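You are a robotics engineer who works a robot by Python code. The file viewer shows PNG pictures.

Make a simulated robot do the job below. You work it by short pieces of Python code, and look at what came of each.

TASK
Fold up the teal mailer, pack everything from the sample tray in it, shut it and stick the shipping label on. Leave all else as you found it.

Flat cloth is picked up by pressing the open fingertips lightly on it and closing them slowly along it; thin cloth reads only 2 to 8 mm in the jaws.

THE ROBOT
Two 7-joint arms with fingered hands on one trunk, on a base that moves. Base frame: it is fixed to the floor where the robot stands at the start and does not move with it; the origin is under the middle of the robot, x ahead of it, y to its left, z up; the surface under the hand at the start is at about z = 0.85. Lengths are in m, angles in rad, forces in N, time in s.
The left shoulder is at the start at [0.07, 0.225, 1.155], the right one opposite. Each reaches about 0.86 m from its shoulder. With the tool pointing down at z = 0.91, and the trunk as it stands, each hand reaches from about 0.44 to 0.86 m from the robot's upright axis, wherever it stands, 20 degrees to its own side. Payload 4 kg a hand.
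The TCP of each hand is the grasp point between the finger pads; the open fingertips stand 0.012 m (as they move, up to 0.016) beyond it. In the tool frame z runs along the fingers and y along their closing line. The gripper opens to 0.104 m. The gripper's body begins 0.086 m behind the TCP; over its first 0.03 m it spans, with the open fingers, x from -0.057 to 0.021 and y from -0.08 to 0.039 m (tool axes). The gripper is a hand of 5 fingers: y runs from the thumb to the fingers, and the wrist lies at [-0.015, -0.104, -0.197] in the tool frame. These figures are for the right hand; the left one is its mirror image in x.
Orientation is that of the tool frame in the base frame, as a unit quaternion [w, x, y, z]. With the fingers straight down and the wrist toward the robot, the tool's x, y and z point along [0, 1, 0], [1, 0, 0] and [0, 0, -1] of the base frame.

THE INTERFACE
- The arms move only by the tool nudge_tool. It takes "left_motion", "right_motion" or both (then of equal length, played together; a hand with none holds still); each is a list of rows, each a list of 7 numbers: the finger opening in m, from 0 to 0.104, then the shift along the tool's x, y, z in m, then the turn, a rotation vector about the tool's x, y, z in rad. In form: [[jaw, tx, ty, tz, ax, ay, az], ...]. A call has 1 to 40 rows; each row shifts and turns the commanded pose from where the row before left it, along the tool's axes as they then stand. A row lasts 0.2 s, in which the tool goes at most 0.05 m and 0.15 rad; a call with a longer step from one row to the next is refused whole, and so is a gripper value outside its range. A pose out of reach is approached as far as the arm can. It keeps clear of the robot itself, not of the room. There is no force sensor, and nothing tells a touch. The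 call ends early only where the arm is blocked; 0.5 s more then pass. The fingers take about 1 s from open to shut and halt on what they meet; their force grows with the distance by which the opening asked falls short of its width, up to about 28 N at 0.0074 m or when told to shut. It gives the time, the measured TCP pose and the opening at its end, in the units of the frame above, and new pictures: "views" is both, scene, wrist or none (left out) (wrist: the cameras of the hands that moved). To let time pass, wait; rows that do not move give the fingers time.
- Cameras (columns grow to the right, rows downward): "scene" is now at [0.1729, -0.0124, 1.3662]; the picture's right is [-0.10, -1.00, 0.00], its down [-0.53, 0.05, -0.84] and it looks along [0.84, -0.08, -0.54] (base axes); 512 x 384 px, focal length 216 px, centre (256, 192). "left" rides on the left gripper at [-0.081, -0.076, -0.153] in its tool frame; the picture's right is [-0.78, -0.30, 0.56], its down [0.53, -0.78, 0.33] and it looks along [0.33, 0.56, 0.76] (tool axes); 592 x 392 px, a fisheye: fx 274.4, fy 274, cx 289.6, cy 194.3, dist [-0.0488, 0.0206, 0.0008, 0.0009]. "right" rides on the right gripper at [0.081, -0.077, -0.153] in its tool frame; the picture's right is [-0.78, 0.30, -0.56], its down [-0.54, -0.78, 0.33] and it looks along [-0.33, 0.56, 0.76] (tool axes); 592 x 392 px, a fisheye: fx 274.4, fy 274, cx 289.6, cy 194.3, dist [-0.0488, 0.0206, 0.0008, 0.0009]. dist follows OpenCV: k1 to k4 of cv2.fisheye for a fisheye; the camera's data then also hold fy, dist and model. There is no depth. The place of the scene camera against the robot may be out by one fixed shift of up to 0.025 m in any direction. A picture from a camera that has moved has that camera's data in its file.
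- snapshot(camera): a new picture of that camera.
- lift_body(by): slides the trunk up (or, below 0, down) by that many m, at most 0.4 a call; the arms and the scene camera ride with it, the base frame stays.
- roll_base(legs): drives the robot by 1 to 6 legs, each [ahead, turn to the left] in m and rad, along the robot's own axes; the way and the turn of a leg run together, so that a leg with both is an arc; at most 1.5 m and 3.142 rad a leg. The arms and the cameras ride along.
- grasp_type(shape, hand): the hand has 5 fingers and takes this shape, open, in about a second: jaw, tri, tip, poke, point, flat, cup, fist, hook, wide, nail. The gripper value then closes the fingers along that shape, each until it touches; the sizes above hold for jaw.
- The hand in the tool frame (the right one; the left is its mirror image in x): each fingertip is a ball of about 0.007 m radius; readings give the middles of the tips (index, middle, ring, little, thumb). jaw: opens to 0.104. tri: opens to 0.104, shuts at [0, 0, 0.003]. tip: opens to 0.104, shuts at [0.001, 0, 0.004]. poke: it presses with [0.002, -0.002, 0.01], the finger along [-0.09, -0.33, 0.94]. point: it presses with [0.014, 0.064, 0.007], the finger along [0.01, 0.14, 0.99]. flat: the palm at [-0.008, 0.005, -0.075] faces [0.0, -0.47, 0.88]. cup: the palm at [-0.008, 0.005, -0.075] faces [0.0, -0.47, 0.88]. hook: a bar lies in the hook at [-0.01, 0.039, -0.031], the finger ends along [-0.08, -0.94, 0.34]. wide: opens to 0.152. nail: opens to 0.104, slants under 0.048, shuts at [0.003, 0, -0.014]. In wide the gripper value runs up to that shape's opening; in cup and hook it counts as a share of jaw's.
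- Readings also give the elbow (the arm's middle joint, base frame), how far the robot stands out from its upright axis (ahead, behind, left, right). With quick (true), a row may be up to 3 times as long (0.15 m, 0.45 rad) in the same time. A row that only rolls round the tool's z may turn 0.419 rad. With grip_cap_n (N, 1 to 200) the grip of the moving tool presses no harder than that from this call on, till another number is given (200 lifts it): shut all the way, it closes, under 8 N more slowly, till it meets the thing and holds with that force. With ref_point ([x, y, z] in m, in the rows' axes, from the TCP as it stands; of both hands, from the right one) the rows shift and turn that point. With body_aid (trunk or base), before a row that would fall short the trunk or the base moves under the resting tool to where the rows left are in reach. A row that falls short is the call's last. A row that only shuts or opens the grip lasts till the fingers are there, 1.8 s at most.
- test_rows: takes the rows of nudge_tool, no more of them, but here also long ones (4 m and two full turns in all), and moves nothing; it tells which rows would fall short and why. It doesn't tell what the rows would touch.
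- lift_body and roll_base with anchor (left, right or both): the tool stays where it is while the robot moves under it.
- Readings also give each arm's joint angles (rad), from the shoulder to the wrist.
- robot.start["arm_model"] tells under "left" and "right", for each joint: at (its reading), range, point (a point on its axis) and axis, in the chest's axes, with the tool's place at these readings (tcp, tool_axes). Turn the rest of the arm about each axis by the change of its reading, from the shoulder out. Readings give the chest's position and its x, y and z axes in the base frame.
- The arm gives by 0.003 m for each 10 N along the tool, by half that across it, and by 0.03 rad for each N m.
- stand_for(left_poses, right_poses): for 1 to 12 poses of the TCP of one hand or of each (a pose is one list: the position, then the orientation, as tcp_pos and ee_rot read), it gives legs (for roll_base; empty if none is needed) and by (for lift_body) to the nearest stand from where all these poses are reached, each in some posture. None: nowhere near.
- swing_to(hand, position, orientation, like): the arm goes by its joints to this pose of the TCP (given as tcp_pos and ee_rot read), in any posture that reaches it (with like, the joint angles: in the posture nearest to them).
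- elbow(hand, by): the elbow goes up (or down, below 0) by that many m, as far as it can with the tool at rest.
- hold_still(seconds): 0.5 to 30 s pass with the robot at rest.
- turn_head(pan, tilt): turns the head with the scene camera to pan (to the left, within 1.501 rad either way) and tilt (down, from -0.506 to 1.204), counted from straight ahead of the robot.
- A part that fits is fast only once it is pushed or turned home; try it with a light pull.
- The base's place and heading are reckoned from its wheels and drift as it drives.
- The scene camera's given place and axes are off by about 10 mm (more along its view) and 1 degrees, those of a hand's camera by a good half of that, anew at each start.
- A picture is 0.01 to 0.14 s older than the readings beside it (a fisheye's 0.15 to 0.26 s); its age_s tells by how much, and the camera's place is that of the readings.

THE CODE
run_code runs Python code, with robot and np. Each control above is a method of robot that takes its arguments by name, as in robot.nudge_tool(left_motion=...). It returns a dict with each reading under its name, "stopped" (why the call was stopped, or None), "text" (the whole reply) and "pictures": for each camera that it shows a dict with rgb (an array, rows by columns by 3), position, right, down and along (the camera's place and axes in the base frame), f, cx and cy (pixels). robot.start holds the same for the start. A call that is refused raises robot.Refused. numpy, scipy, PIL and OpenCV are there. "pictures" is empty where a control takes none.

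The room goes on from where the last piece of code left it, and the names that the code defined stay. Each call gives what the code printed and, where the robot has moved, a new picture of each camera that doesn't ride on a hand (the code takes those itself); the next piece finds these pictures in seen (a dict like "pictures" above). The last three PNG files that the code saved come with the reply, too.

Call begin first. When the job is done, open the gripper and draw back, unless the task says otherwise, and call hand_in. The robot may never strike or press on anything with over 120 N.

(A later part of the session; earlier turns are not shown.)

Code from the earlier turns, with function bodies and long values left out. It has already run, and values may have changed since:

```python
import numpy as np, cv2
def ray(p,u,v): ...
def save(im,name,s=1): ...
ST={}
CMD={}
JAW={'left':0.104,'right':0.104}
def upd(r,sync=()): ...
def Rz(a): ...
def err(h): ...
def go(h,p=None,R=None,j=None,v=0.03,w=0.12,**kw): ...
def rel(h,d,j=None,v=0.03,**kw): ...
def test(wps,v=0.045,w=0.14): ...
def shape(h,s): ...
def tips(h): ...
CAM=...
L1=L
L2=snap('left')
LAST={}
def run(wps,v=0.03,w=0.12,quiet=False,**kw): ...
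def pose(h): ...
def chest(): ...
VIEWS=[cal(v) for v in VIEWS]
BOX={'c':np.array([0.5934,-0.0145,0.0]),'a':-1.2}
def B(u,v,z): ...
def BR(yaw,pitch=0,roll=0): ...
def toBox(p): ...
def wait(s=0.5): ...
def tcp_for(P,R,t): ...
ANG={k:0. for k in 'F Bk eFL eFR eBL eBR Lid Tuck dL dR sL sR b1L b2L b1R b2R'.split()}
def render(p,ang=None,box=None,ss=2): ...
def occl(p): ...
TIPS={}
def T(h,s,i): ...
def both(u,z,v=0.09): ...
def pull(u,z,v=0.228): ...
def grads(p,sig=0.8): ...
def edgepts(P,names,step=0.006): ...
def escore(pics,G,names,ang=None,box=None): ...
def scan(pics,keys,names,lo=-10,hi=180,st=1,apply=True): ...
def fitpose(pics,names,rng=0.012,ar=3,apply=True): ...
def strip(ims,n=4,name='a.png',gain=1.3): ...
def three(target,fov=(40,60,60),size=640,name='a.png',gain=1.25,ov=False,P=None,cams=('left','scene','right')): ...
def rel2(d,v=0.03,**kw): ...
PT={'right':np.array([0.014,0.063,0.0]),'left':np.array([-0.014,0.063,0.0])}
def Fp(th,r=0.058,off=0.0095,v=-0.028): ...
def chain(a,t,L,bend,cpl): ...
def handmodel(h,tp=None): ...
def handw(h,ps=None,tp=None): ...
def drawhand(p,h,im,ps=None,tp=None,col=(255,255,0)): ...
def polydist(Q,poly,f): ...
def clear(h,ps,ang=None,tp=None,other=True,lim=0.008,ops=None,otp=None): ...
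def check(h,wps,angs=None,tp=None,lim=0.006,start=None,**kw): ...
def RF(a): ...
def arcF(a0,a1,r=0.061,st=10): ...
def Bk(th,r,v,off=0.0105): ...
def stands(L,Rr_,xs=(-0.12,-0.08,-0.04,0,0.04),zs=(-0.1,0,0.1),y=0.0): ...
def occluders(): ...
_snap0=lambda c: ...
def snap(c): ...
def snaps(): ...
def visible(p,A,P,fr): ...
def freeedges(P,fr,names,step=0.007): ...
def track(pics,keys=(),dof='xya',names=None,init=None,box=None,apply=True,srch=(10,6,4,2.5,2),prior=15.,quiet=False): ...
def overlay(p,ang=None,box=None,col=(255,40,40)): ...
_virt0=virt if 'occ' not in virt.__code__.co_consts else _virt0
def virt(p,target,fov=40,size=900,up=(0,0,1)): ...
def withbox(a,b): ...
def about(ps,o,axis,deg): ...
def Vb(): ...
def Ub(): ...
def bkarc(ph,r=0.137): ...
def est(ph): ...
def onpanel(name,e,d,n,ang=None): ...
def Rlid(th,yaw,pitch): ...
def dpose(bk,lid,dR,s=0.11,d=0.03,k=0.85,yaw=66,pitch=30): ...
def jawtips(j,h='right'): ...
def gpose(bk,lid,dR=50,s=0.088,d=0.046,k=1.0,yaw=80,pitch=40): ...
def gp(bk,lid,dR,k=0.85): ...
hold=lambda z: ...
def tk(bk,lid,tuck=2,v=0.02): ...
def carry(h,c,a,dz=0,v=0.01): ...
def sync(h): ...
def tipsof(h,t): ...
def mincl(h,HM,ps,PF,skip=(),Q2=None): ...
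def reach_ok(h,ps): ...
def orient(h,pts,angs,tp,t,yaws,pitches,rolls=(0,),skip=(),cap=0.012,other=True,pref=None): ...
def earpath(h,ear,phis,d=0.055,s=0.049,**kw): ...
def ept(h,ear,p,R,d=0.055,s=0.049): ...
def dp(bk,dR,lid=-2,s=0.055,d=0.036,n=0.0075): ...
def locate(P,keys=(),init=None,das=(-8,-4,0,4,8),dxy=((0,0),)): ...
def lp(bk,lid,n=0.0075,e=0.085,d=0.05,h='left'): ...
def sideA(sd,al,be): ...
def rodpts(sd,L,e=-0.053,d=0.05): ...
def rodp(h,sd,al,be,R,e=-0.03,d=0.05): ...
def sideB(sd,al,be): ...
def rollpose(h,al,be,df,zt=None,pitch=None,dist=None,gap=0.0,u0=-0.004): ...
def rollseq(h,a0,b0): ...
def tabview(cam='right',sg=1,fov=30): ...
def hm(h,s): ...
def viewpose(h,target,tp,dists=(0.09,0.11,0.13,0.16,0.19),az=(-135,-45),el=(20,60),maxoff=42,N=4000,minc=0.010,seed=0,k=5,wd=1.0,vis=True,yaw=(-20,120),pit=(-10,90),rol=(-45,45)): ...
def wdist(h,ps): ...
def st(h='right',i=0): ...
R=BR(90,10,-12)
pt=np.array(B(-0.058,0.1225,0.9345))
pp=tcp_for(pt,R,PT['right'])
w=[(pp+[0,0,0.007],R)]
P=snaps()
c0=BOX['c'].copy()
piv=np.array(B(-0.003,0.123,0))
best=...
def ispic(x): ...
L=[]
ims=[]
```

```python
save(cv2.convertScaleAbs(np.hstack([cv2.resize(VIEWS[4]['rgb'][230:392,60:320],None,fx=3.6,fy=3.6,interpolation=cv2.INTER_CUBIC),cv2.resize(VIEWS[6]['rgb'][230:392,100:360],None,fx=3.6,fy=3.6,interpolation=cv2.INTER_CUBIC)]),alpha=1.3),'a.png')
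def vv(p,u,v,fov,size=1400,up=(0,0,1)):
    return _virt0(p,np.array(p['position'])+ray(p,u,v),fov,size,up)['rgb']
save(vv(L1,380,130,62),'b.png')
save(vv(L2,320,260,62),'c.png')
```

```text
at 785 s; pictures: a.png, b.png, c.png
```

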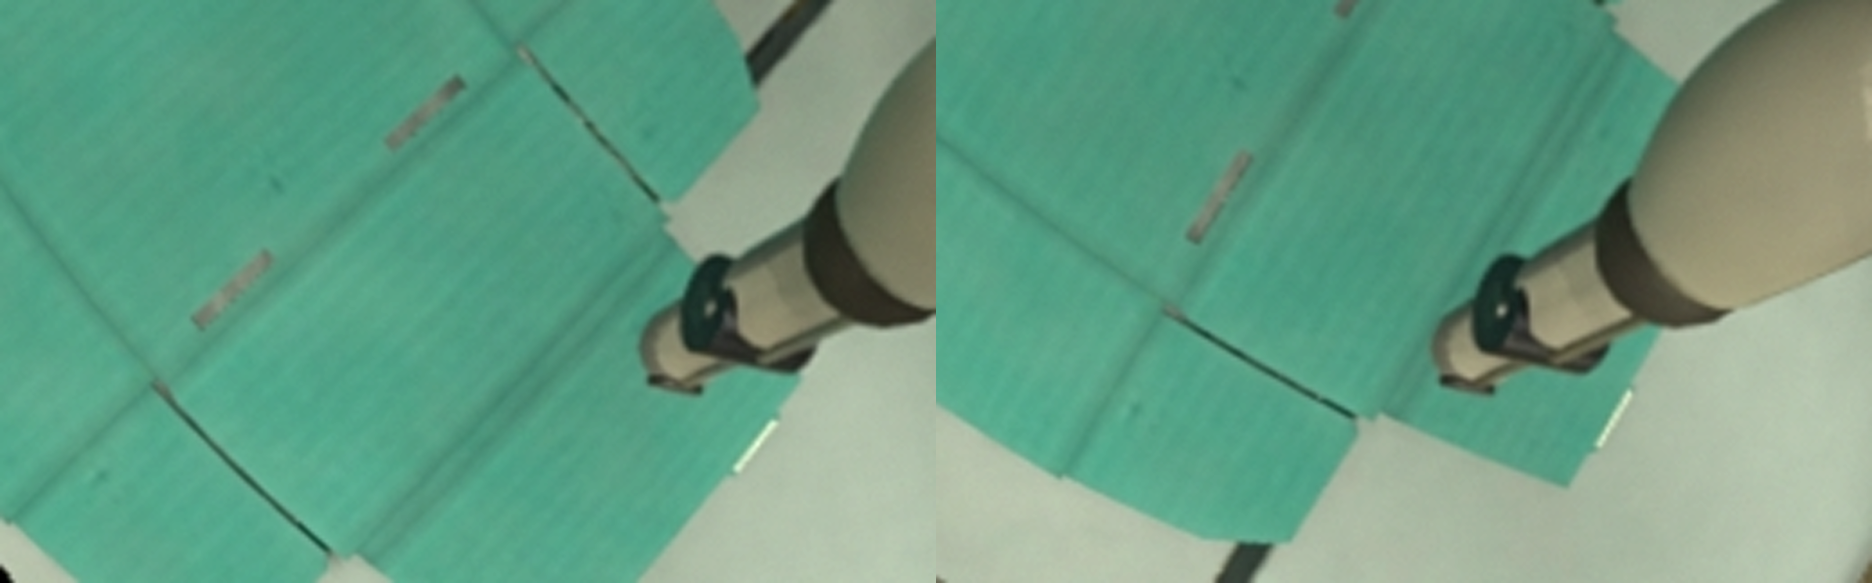

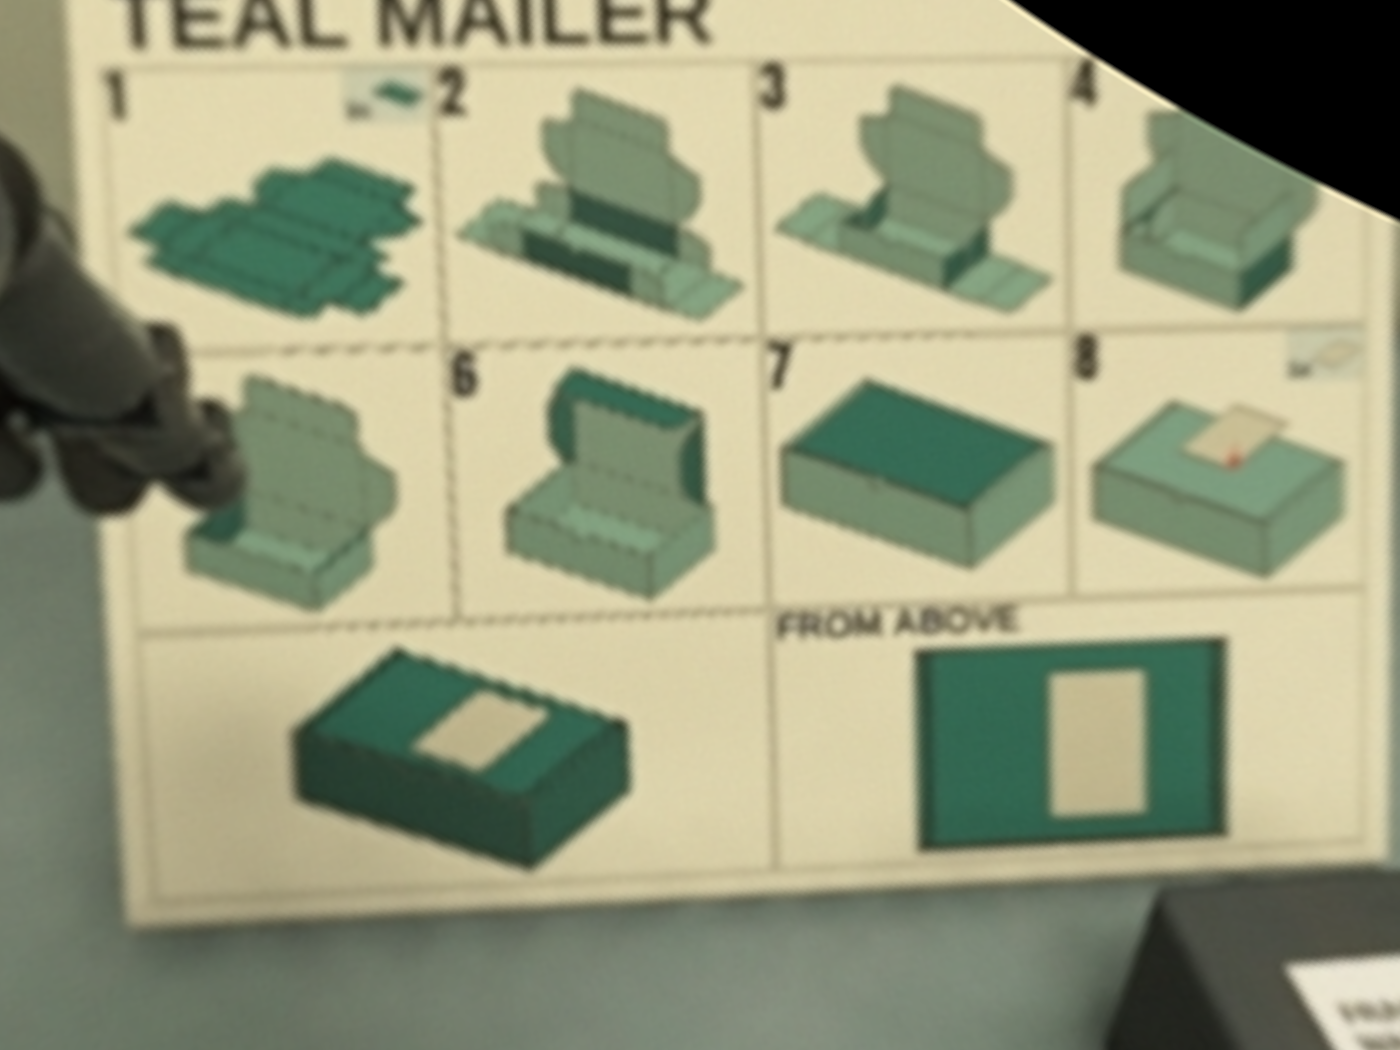

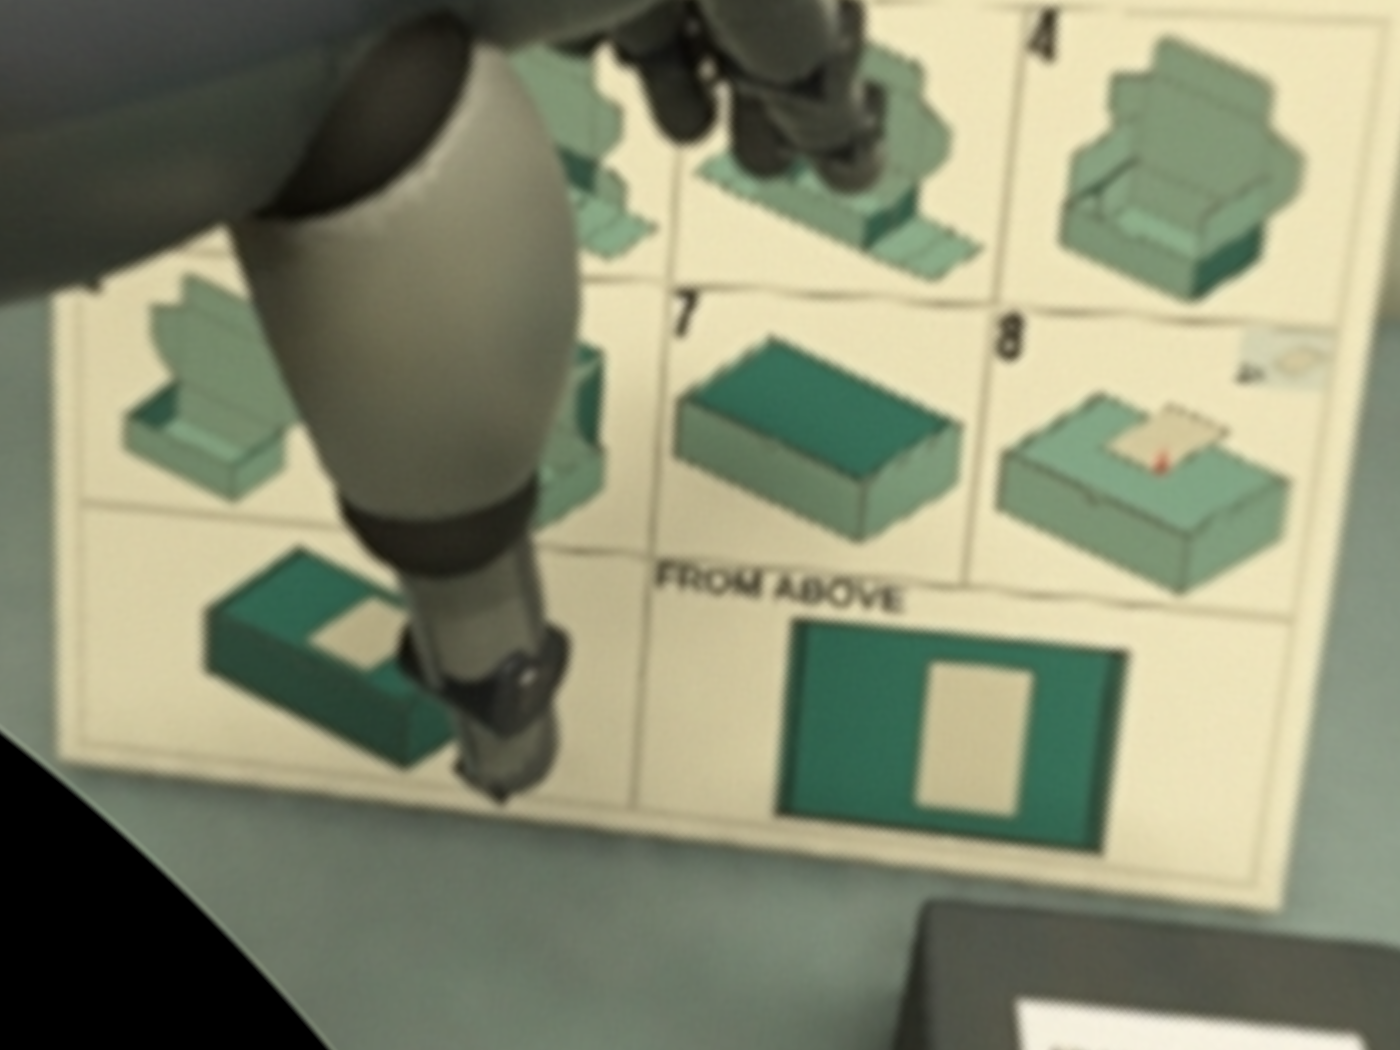

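```python
p0,R0=CMD['left']
go('left',p0,Rz(-15)@R0,w=0.04,v=0.01)
P=snaps(); locate(P,['F','Bk','Lid'],das=(-16,-12,-8),dxy=((0,0),(-0.025,-0.004)))
print(np.round([toBox(t) for t in tips('left')],4))
shape('right','fist')
tgt=np.array(B(-0.074,0.119,0.925))
VP=viewpose('right',tgt,TIPS['fist'],N=15000,dists=(0.08,0.1,0.12,0.14,0.16,0.19),az=(-195,-165),el=(-5,20),yaw=(-60,120),pit=(-10,100),maxoff=45)
```

```text
left at [0.4833 0.07   0.8817] err mm [-0.   0.3  1.9] deg [ 0.1 -0.2  0.2] open 0.0051
track c [ 0.4762 -0.0525  0.    ] a -3.7 d {'x': 1.4, 'y': -0.2, 'a': 0.9} {'F': 94.1, 'Bk': 89.8, 'Lid': -4.8} n 836 med 0.57
[[-0.0079  0.1145  0.878 ]
 [ 0.0074  0.113   0.8793]
 [ 0.0247  0.1126  0.8814]
 [ 0.0394  0.1083  0.8946]
 [-0.0003  0.1319  0.8804]]
{'off': 9566, 'OTHER': 2369, 'table': 388, 'F': 1231, 'bL': 46, 'sL': 149, 'vis': 75, 'eFL': 33, 'base': 32, 'iL': 25, 'reach': 2}
[   0.08 -188.14    2.28   31.91] [  6.  72. -20.] 0.01 OTHER:th2 [ 0.4723 -0.0338  0.9665]
[   0.08 -188.54    8.99   32.59] [ 21.  56. -41.] 0.014 OTHER:th3 [ 0.4698 -0.0399  0.9666]
[   0.08 -192.01    8.29   33.09] [-33.  72.  21.] 0.011 F:th1 [ 0.4718 -0.0361  0.9554]
[   0.08 -178.76    4.06   33.81] [ 19.  64. -30.] 0.01 OTHER:th3 [ 0.4803 -0.0374  0.9607]
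[   0.08 -187.36    4.89   34.37] [ 14.  61. -37.] 0.016 F:th1 [ 0.4609 -0.0488  0.9629]
at 788 s; pictures: scene
```

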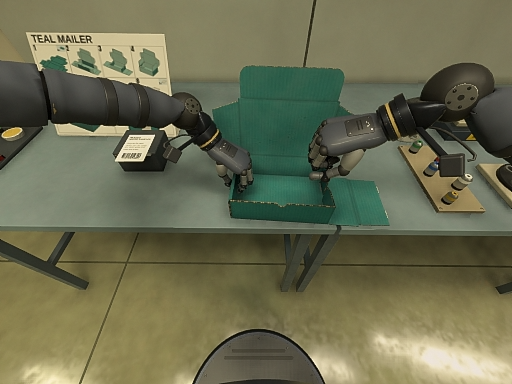

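```python
R=BR(8,68,-15); c=np.array(B(-0.074-0.09,0.116,0.935)); pv=c-R@CAM['right'][0]
print(pv,wdist('right',(pv,R)))
w=[(np.array([0.43,-0.13,1.03]),BR(45,45,-15)),(pv+[-0.01,-0.04,0.04],R),(pv,R)]
check('right',w,lim=0.01); print(test({'right':w}).split('\n')[0])
```

```text
[ 0.4749 -0.0327  0.9589] (0.374, array([ 0.218,  0.209, -0.221]))
right hand would fall short: row 1, 2, 3 (row 1: joint 4 at its end (1 is at the shoulder); short by 0.005 m and 0.157 rad; another posture of the arm reaches the last pose; with body_aid the robot looks for a place from which the rows are in reach)
at 788 s; pictures: scene
```

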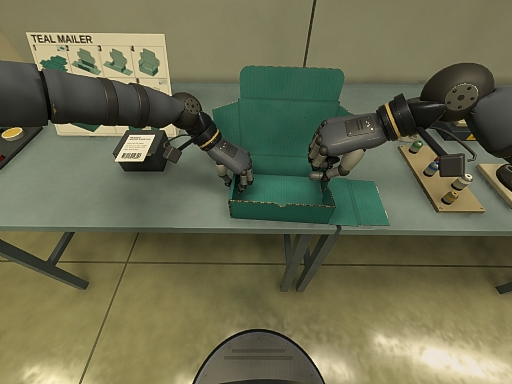

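```python
pl=pose('left')
r=upd(robot.roll_base(legs=[[-0.08,0]],anchor='left'),('left','right')); print(r['stopped'],chest()[0],pose('left')[0]-pl[0])
P=snaps(); track(P,['F','Bk','Lid'])
R=BR(8,68,-15); c=np.array(B(-0.074-0.09,0.116,0.935)); pv=c-R@CAM['right'][0]
w=[(np.array([0.44,-0.12,1.03]),BR(60,30,-15)),(pv+[0,-0.04,0.04],R),(pv,R)]
check('right',w,lim=0.01); print(test({'right':w}).split('\n')[0])
```

```text
None [-0.1135  0.0028  1.1552] [ 0.0015  0.0013 -0.0012]
track c [ 0.4737 -0.0513  0.    ] a -4.5 d {'x': -2.5, 'y': 1.2, 'a': -2.7} {'F': 94.3, 'Bk': 87.3, 'Lid': -1.6} n 765 med 0.41
every row is in reach
at 790 s; pictures: scene
```

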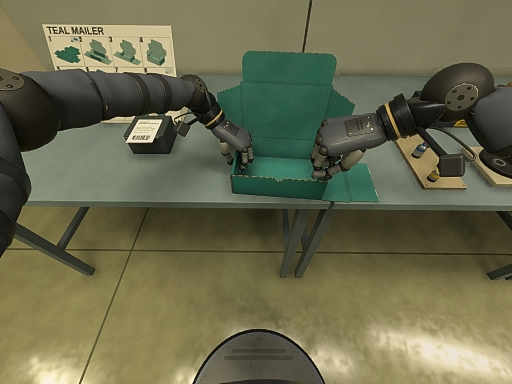

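```python
run({'right':w[:2]},v=0.03); run({'right':w[2:]},v=0.015)
def xsec(name='a.png',fov=40,t=None):
    p=snap('right'); t=np.array(B(-0.074,0.117,0.915)) if t is None else t
    return virt(p,t,fov,800)['rgb']
p=snap('right')
strip([cv2.resize(p['rgb'],(906,600))[:,53:853],xsec(fov=40)],2,gain=1.4)
```

```text
right at [ 0.4737 -0.0733  1.0001] err mm [ 1.1 -1.8  1.2] deg [-0.1 -0.1 -0.3] open 0.0
right at [ 0.4722 -0.0313  0.9601] err mm [-0.5  0.2  1.2] deg [-0.1  0.2 -0.2] open 0.0
at 796 s; pictures: scene, a.png
```

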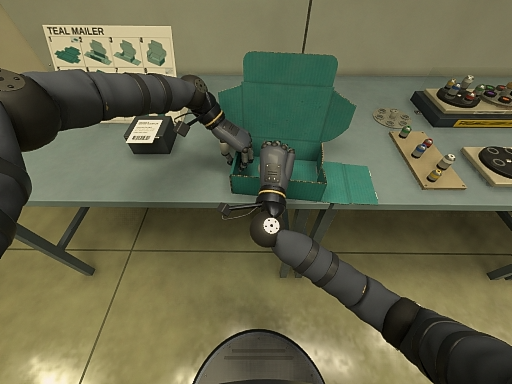

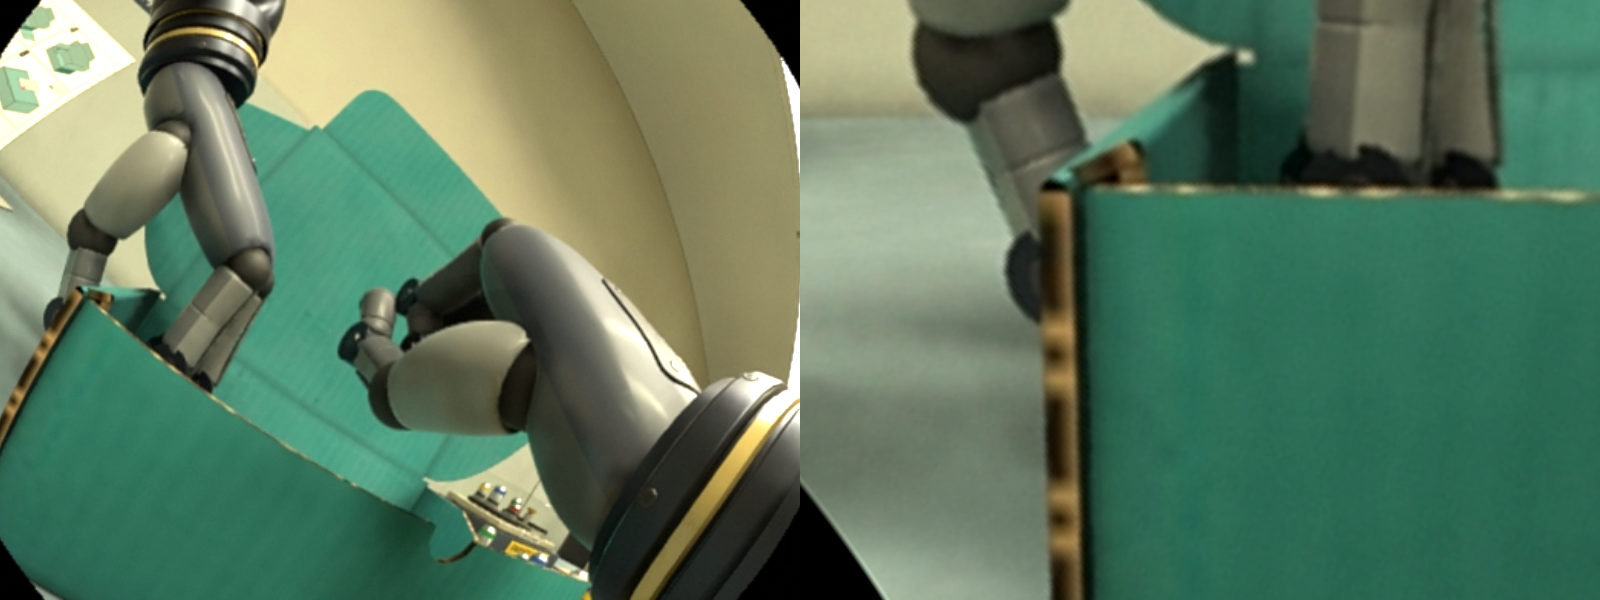

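```python
def kpose(h,z,pitch=16,v=0.1198,u=-0.006,dyaw=0):
    sg=1 if h=='left' else -1; R=BR(-90*sg+dyaw,pitch); return tcp_for(np.array(B(u,sg*v,z)),R,[0,0,0.003]),R
def xs(fov=50,t=None,size=640,cam='right',sg=1):
    p=snap(cam); return virt(p,np.array(B(-0.074,sg*0.112,0.928)) if t is None else t,fov,size)['rgb']
ims=[]
go('left',j=0.010,quiet=True); wait(0.5); ims.append(xs()); print(np.round([toBox(t) for t in tips('left')],4),ST['left_opening'])
p,R=kpose('left',0.884,0); go('left',p,R,v=0.004,w=0.03); ims.append(xs())
p,R=kpose('left',0.884,16); check('left',[(p,R)],lim=0.004); go('left',p,R,v=0.004,w=0.04); ims.append(xs())
print(np.round([toBox(t) for t in tips('left')],4),ST['left_opening'])
strip(ims,3,gain=1.4)
```

```text
[[-0.006   0.1099  0.8769]
 [ 0.0103  0.1095  0.8775]
 [ 0.028   0.1092  0.8804]
 [ 0.0407  0.1045  0.8927]
 [ 0.0025  0.1314  0.8786]] 0.0113
left at [0.4766 0.0685 0.8874] err mm [-0.4 -0.   0.4] deg [-0.  0. -0.] open 0.0086
 wp 0 {'eFL:idx3': -5, 'eFL:mid3': -1, 'eBL:mid3': -4, 'eBL:ring3': -6, 'eBL:lit3': -8, 'sL:th3': -3, 'iL:idx3': -1, 'iL:mid3': -2, 'iL:ring3': -4, 'iL:lit3': -7, 'sL:lit3': 2, 'eBL:lit2': 1, 'iL:lit2': 2}
left at [0.4771 0.0694 0.8876] err mm [-0.   0.   0.7] deg [ 0.  -0.1  0.1] open 0.0093
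[[-0.012   0.1068  0.8877]
 [ 0.0053  0.1102  0.8869]
 [ 0.0225  0.1128  0.8891]
 [ 0.0361  0.1157  0.9018]
 [-0.0051  0.1319  0.8808]] 0.0093
at 801 s; pictures: scene, a.png
```

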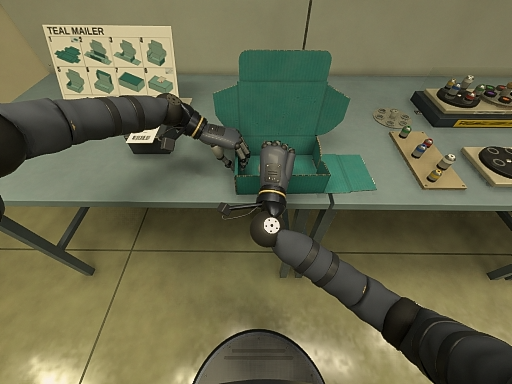

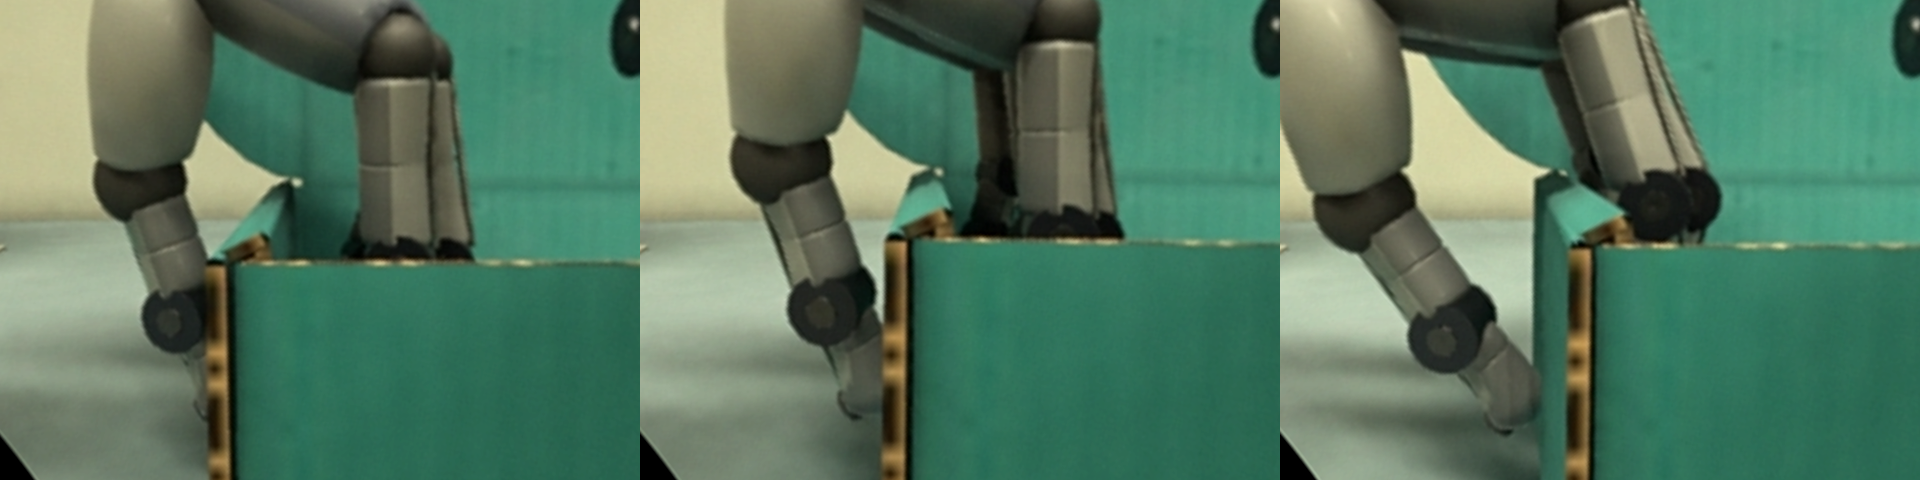

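```python
p0,R0=CMD['left']
p,R=kpose('left',0.879,-3); go('left',p,R,v=0.004,w=0.04)
P=snaps(); locate(P,['F','Bk','Lid','sL'],das=(6,9,12),dxy=((0.018,0),))
print(np.round([toBox(t) for t in tips('left')],4),ST['left_opening'])
ANG['b1L']=62; ANG['b2L']=116
three(np.array(B(-0.05,0.115,0.91)),fov=(45,55,55),P=P,ov=True)
```

```text
left at [0.4786 0.0674 0.8821] err mm [ 1.6 -1.   0.1] deg [-0.  0. -0.] open 0.0094
track c [ 0.4846 -0.05    0.    ] a 2.5 d {'x': 0.4, 'y': 1.0, 'a': 0.5} {'F': 94.0, 'Bk': 89.3, 'Lid': -4.4, 'sL': 90.1} n 822 med 0.48
[[-0.0084  0.1053  0.8777]
 [ 0.0092  0.1065  0.878 ]
 [ 0.0263  0.1061  0.8816]
 [ 0.0399  0.1031  0.8938]
 [ 0.0017  0.1302  0.8794]] 0.0094
at 803 s; pictures: scene, a.png
```

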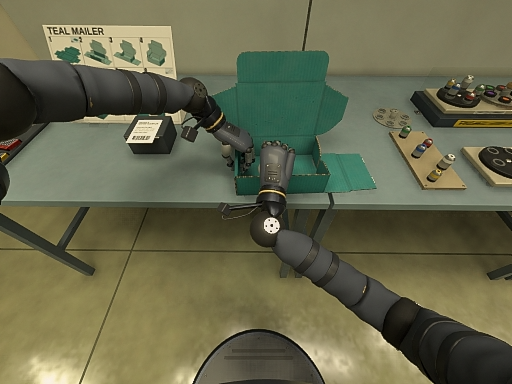

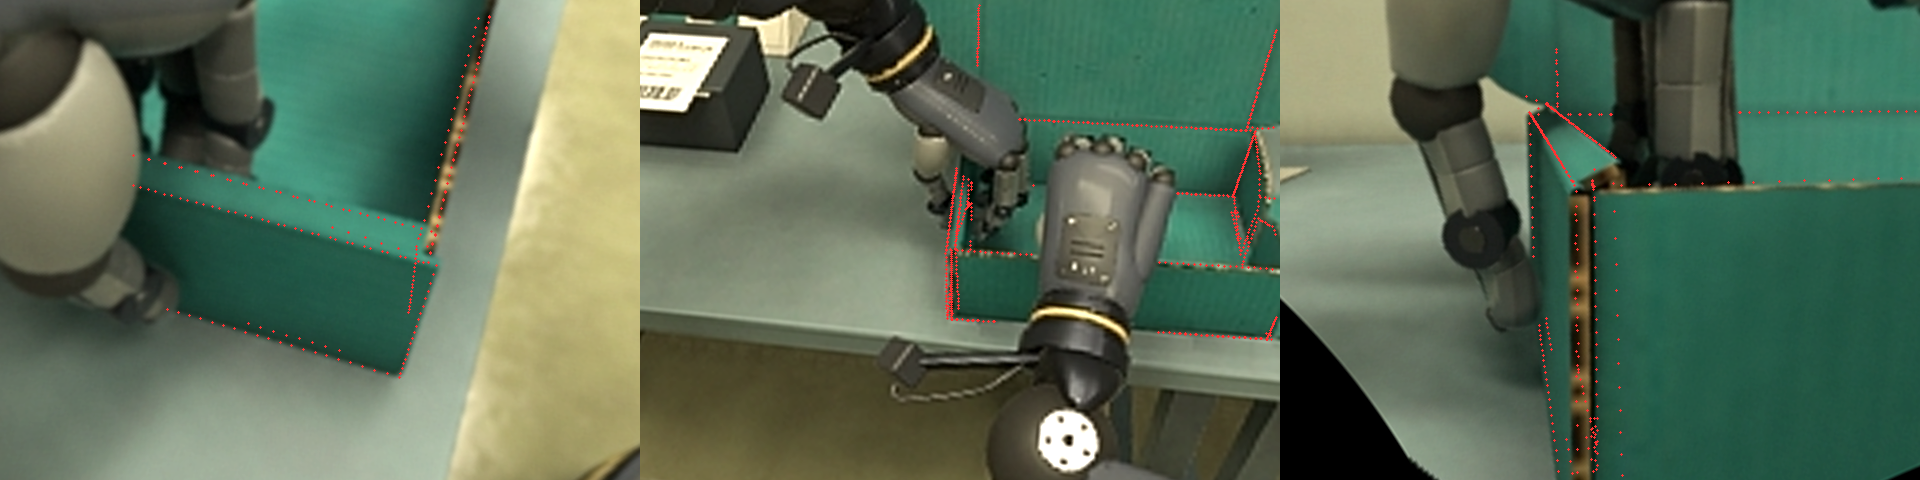

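```python
GR={'right':np.array([-0.0025,0.059,0.0035]),'left':np.array([0.0025,0.059,0.0035])}
R=BR(0,22); pg=tcp_for(np.array(B(-0.052,0.1185,0.945)),R,GR['right'])
w1=[(CMD['right'][0]+[-0.08,0,0.04],None)]
check('right',w1,lim=0.01)
w2=[(pg+[-0.04,-0.05,0.05],BR(5,35)),(pg+[-0.01,0,0.02],R),(pg,R)]
check('right',w2,start=(w1[0][0],CMD['right'][1]),tp=TIPS['jaw'],lim=0.008)
print([wdist('right',x)[0] for x in w2]); print(test({'right':w1+w2}).split('\n')[0])
```

```text
wp 2 {'bL:mid3': 8, 'OTHER:mid2': 6, 'OTHER:mid3': 7}
[0.279, 0.361, 0.372]
every row is in reach
at 803 s; pictures: scene
```

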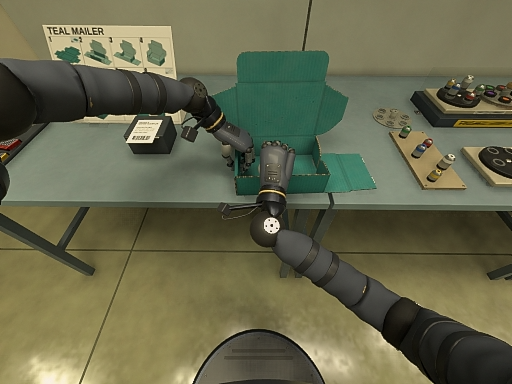

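```python
run({'right':w1},v=0.03); shape('right','jaw')
w2[0]=(pg+[-0.03,-0.02,0.04],BR(3,30))
run({'right':w2[:2]},v=0.025); run({'right':w2[2:]},v=0.008)
print(np.round([toBox(t) for t in tips('right')],4))
P=three(np.array(B(-0.05,0.118,0.925)),fov=(25,35,30))
```

```text
right at [ 0.3924 -0.0326  0.9994] err mm [-0.2 -1.   0.5] deg [-0.  0. -0.] open 0.0
right at [0.3609 0.0664 0.9467] err mm [-0.5  0.2  0.6] deg [ 0.1 -0.1  0.2] open 0.0972
right at [0.3715 0.0662 0.9279] err mm [0.2 0.  1.8] deg [ 0.1 -0.2  0.2] open 0.0972
[[-0.052   0.1264  0.9475]
 [-0.0515  0.1104  0.9454]
 [-0.0533  0.0925  0.9501]
 [-0.0618  0.0782  0.9667]
 [-0.1618  0.1214  0.9048]]
at 809 s; pictures: scene, a.png
```

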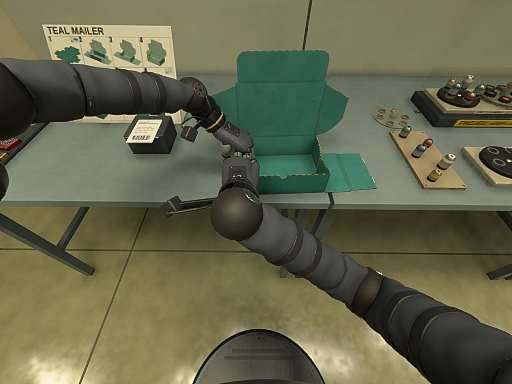

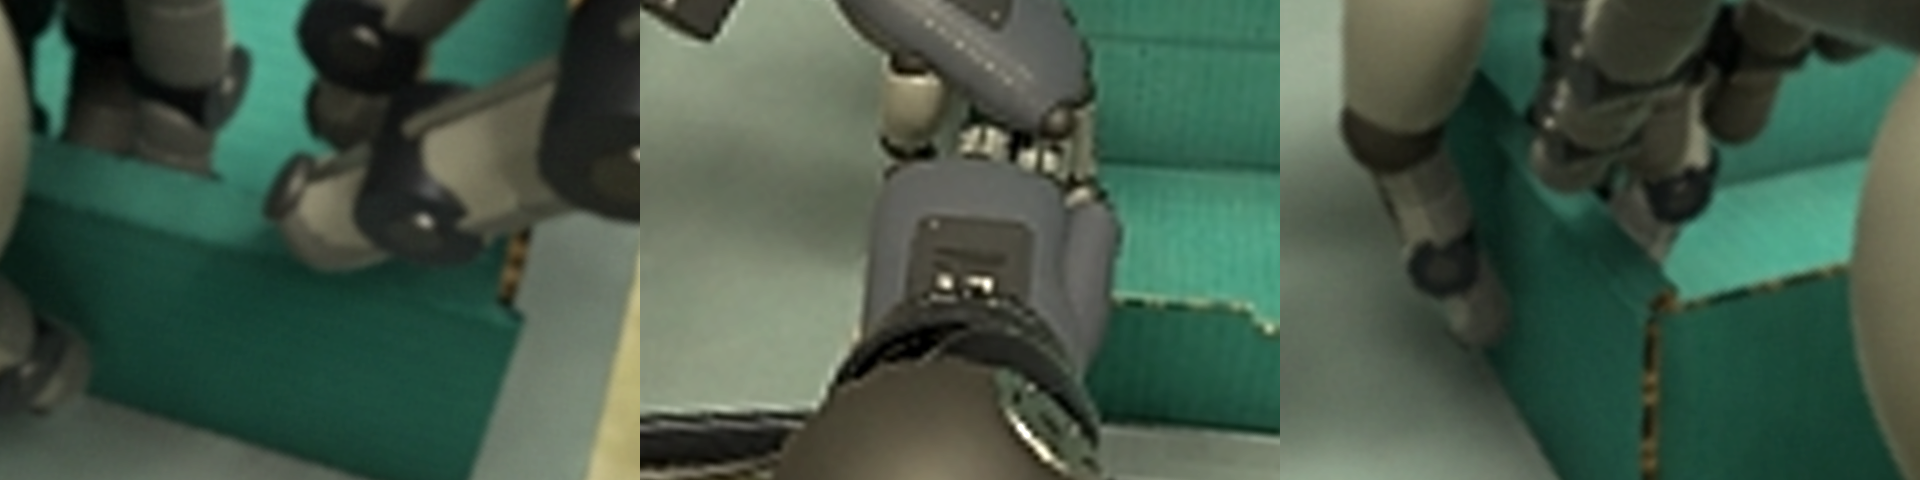

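```python
t=toBox(tips('right')[0]); rel('right',Vb()*(0.1178-t[1])+Ub()*0.004+[0,0,-0.006],v=0.004,quiet=True)
def st(h='right',i=0):
    o='left' if h=='right' else 'right'
    e=err(h); print('cmd z %.4f'%CMD[h][0][2],'tip',np.round(toBox(tips(h)[i]),4),'loc',np.round(ST[h+'_fingertips'][i],4),'err',np.round(e[0]*1e3,1),'| o',ST[o+'_opening'],np.round([toBox(t)[1] for t in tips(o)],4))
st()
ims=[]; tv=np.array(B(-0.06,0.118,0.925))
def two(): return np.vstack([virt(snap('right'),tv,18,400)['rgb'],virt(snap('left'),tv,26,400)['rgb']])
ims.append(two())
for k in range(3):
    rel('right',[0,0,-0.002],v=0.003,quiet=True); st(); ims.append(two())
strip(ims,4,gain=1.4)
```

```text
cmd z 0.9201 tip [-0.048   0.1174  0.9402] loc [0.0052 0.0591 0.003 ] err [ 0.2 -0.3  0.7] | o 0.0094 [0.1055 0.1067 0.1063 0.1033 0.1304]
cmd z 0.9181 tip [-0.0471  0.1173  0.9389] loc [0.0052 0.0591 0.003 ] err [ 1.1 -0.5  1.3] | o 0.0094 [0.1055 0.1067 0.1063 0.1033 0.1304]
cmd z 0.9161 tip [-0.0478  0.1176  0.9363] loc [0.0052 0.0591 0.003 ] err [ 0.4 -0.2  0.7] | o 0.0094 [0.1055 0.1067 0.1063 0.1033 0.1304]
cmd z 0.9141 tip [-0.0475  0.1182  0.9355] loc [0.0052 0.0591 0.003 ] err [0.7 0.5 1.8] | o 0.0094 [0.1056 0.1068 0.1064 0.1034 0.1305]
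at 816 s; pictures: scene, a.png
```

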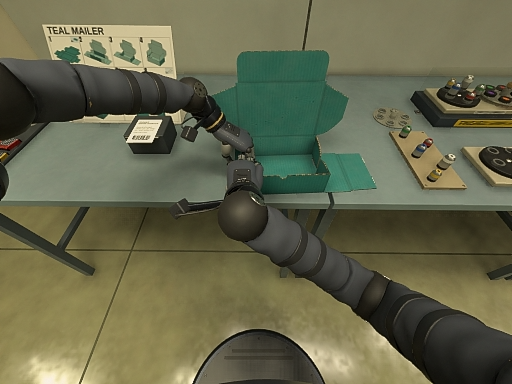

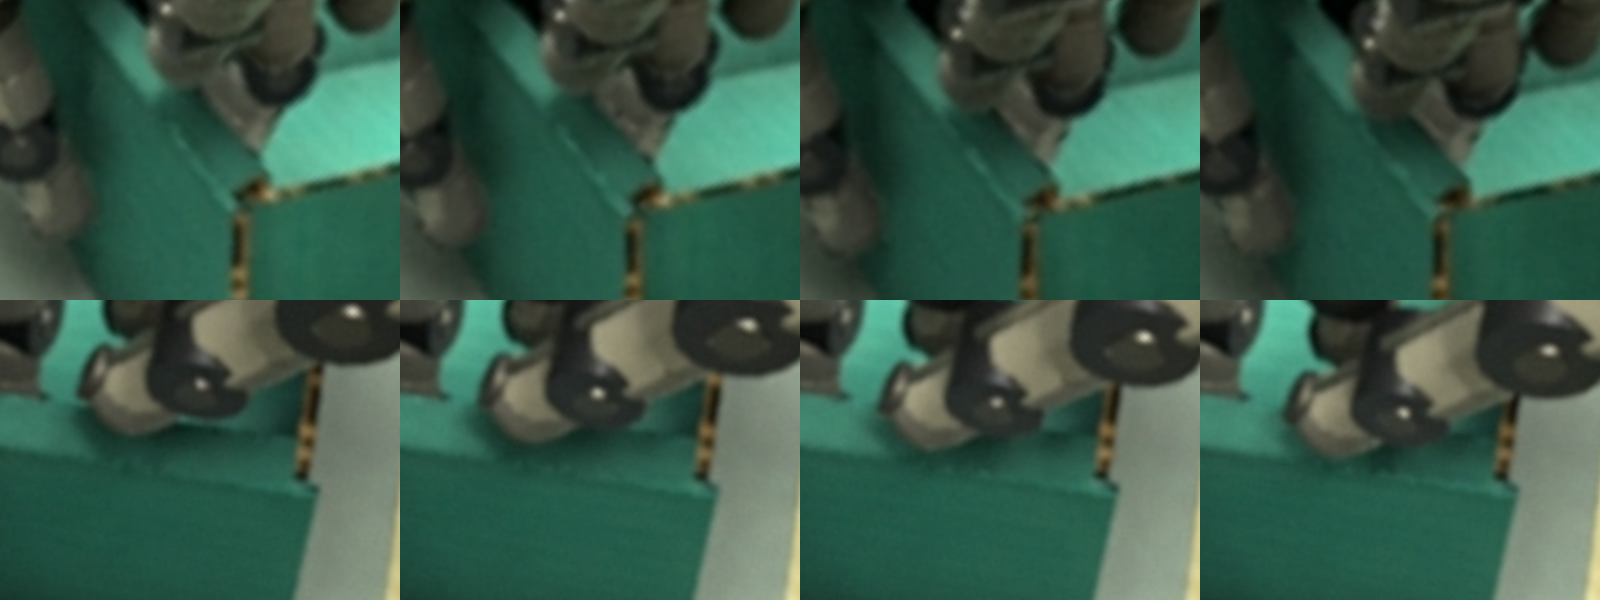

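```python
ims=[]
for k in range(4):
    rel('right',[0,0,-0.002],v=0.003,quiet=True); st(); ims.append(two())
strip(ims,4,gain=1.4)
```

```text
cmd z 0.9121 tip [-0.0489  0.1209  0.9332] loc [0.0072 0.058  0.003 ] err [0.3 1.1 1.9] | o 0.0094 [0.1056 0.1068 0.1064 0.1034 0.1305]
cmd z 0.9101 tip [-0.0488  0.1189  0.9343] loc [0.0063 0.0599 0.0023] err [-1.1 -0.   3.5] | o 0.0094 [0.1055 0.1068 0.1064 0.1034 0.1305]
cmd z 0.9081 tip [-0.0473  0.1197  0.9324] loc [0.0063 0.0599 0.0023] err [0.5 0.7 3.3] | o 0.0094 [0.1056 0.1069 0.1065 0.1035 0.1306]
cmd z 0.9061 tip [-0.0493  0.1189  0.9299] loc [0.0059 0.0582 0.0033] err [-0.1  0.4  4. ] | o 0.0094 [0.1057 0.107  0.1066 0.1036 0.1306]
at 822 s; pictures: scene, a.png
```

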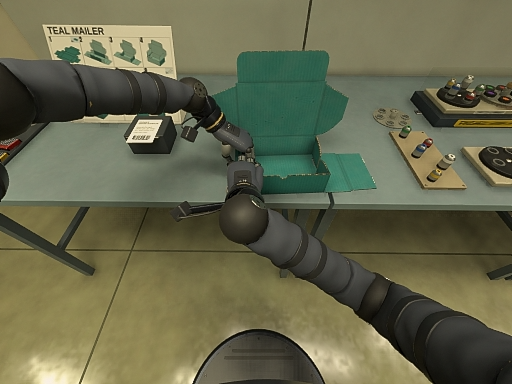

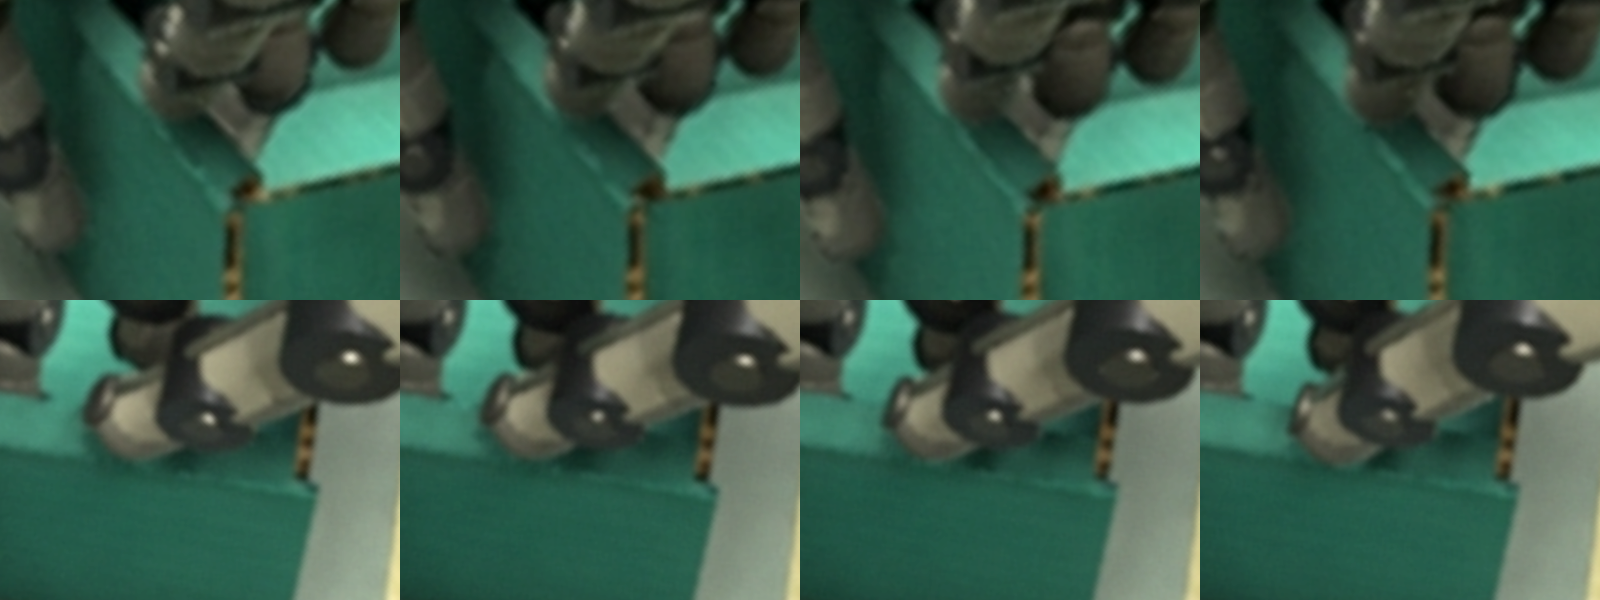

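```python
ims=[]
def two(): return np.vstack([virt(snap('right'),np.array(B(-0.07,0.118,0.925)),10,400)['rgb'],virt(snap('left'),tv,26,400)['rgb']])
for j in (0.006,0.002,0.008,0.013):
    run({'left':[(None,None,JAW['left']+(j-JAW['left'])*k/5) for k in range(1,6)]+[(None,None,j)]*3},quiet=True,grip_cap_n=8); st(); ims.append(two())
strip(ims,4,gain=1.5)
```

```text
cmd z 0.9061 tip [-0.0506  0.1192  0.9297] loc [0.0063 0.0567 0.0029] err [0.2 0.4 4. ] | o 0.0054 [0.1094 0.1074 0.1057 0.1001 0.1302]
cmd z 0.9061 tip [-0.0505  0.1193  0.9298] loc [0.0063 0.0567 0.0029] err [0.3 0.5 4.1] | o 0.0059 [0.1093 0.1099 0.1096 0.1072 0.1295]
cmd z 0.9061 tip [-0.05    0.1197  0.9294] loc [0.0071 0.0568 0.0035] err [0.4 0.1 4.2] | o 0.0096 [0.1076 0.1066 0.1087 0.1056 0.1302]
cmd z 0.9061 tip [-0.0509  0.1193  0.9305] loc [0.0062 0.0566 0.0025] err [0.2 0.5 4.3] | o 0.0107 [0.1064 0.1051 0.1055 0.1023 0.131 ]
at 834 s; pictures: scene, a.png
```

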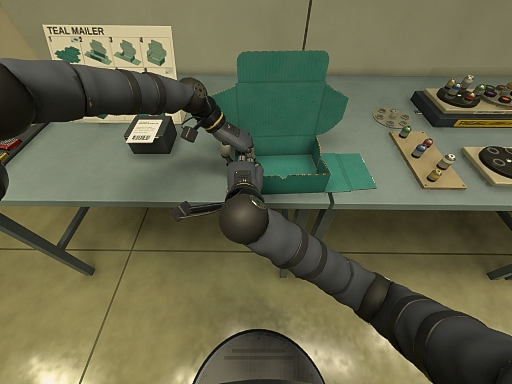

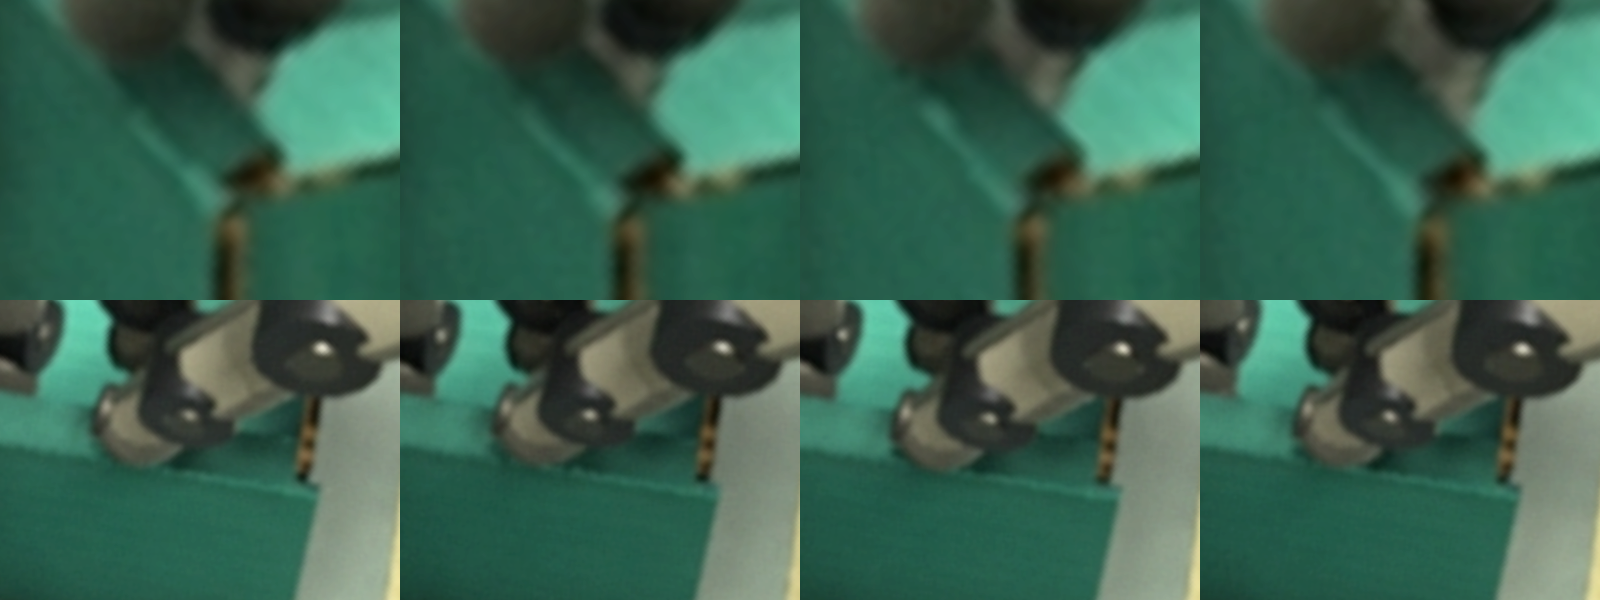

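```python
ims=[]
for j in (0.022,0.05):
    run({'left':[(None,None,JAW['left']+(j-JAW['left'])*k/6) for k in range(1,7)]+[(None,None,j)]*2},quiet=True); st(); ims.append(two())
rel('right',[0,0,0.006],v=0.001,quiet=True); st(); ims.append(two())
rel('right',[0,0,0.012],v=0.002,quiet=True); st(); ims.append(two())
strip(ims,4,gain=1.5)
rel('right',[-0.03,-0.10,0.03],v=0.02)
P=three(np.array(B(-0.02,0.10,0.89)),fov=(30,55,40),name='b.png',gain=1.5)
```

```text
cmd z 0.9061 tip [-0.0509  0.1193  0.9305] loc [0.0062 0.0566 0.0025] err [0.2 0.5 4.3] | o 0.0234 [0.1007 0.0988 0.0971 0.093  0.1373]
cmd z 0.9061 tip [-0.0511  0.1195  0.9306] loc [0.0062 0.0566 0.0025] err [-0.1  0.7  4.4] | o 0.0492 [0.0868 0.0849 0.0828 0.0786 0.1505]
cmd z 0.9121 tip [-0.0515  0.1179  0.9325] loc [0.0058 0.0525 0.0035] err [ 2.8 -0.3  3.3] | o 0.0491 [0.0869 0.085  0.0828 0.0786 0.1505]
cmd z 0.9241 tip [-0.0505  0.1174  0.9425] loc [0.0051 0.0546 0.0039] err [ 1.5 -0.   1.5] | o 0.0494 [0.0866 0.0847 0.0825 0.0783 0.1502]
right at [ 0.3466 -0.0423  0.9555] err mm [ 0.9 -0.1  1.4] deg [ 0.2 -0.2  0.1] open 0.0964
at 849 s; pictures: scene, a.png, b.png
```

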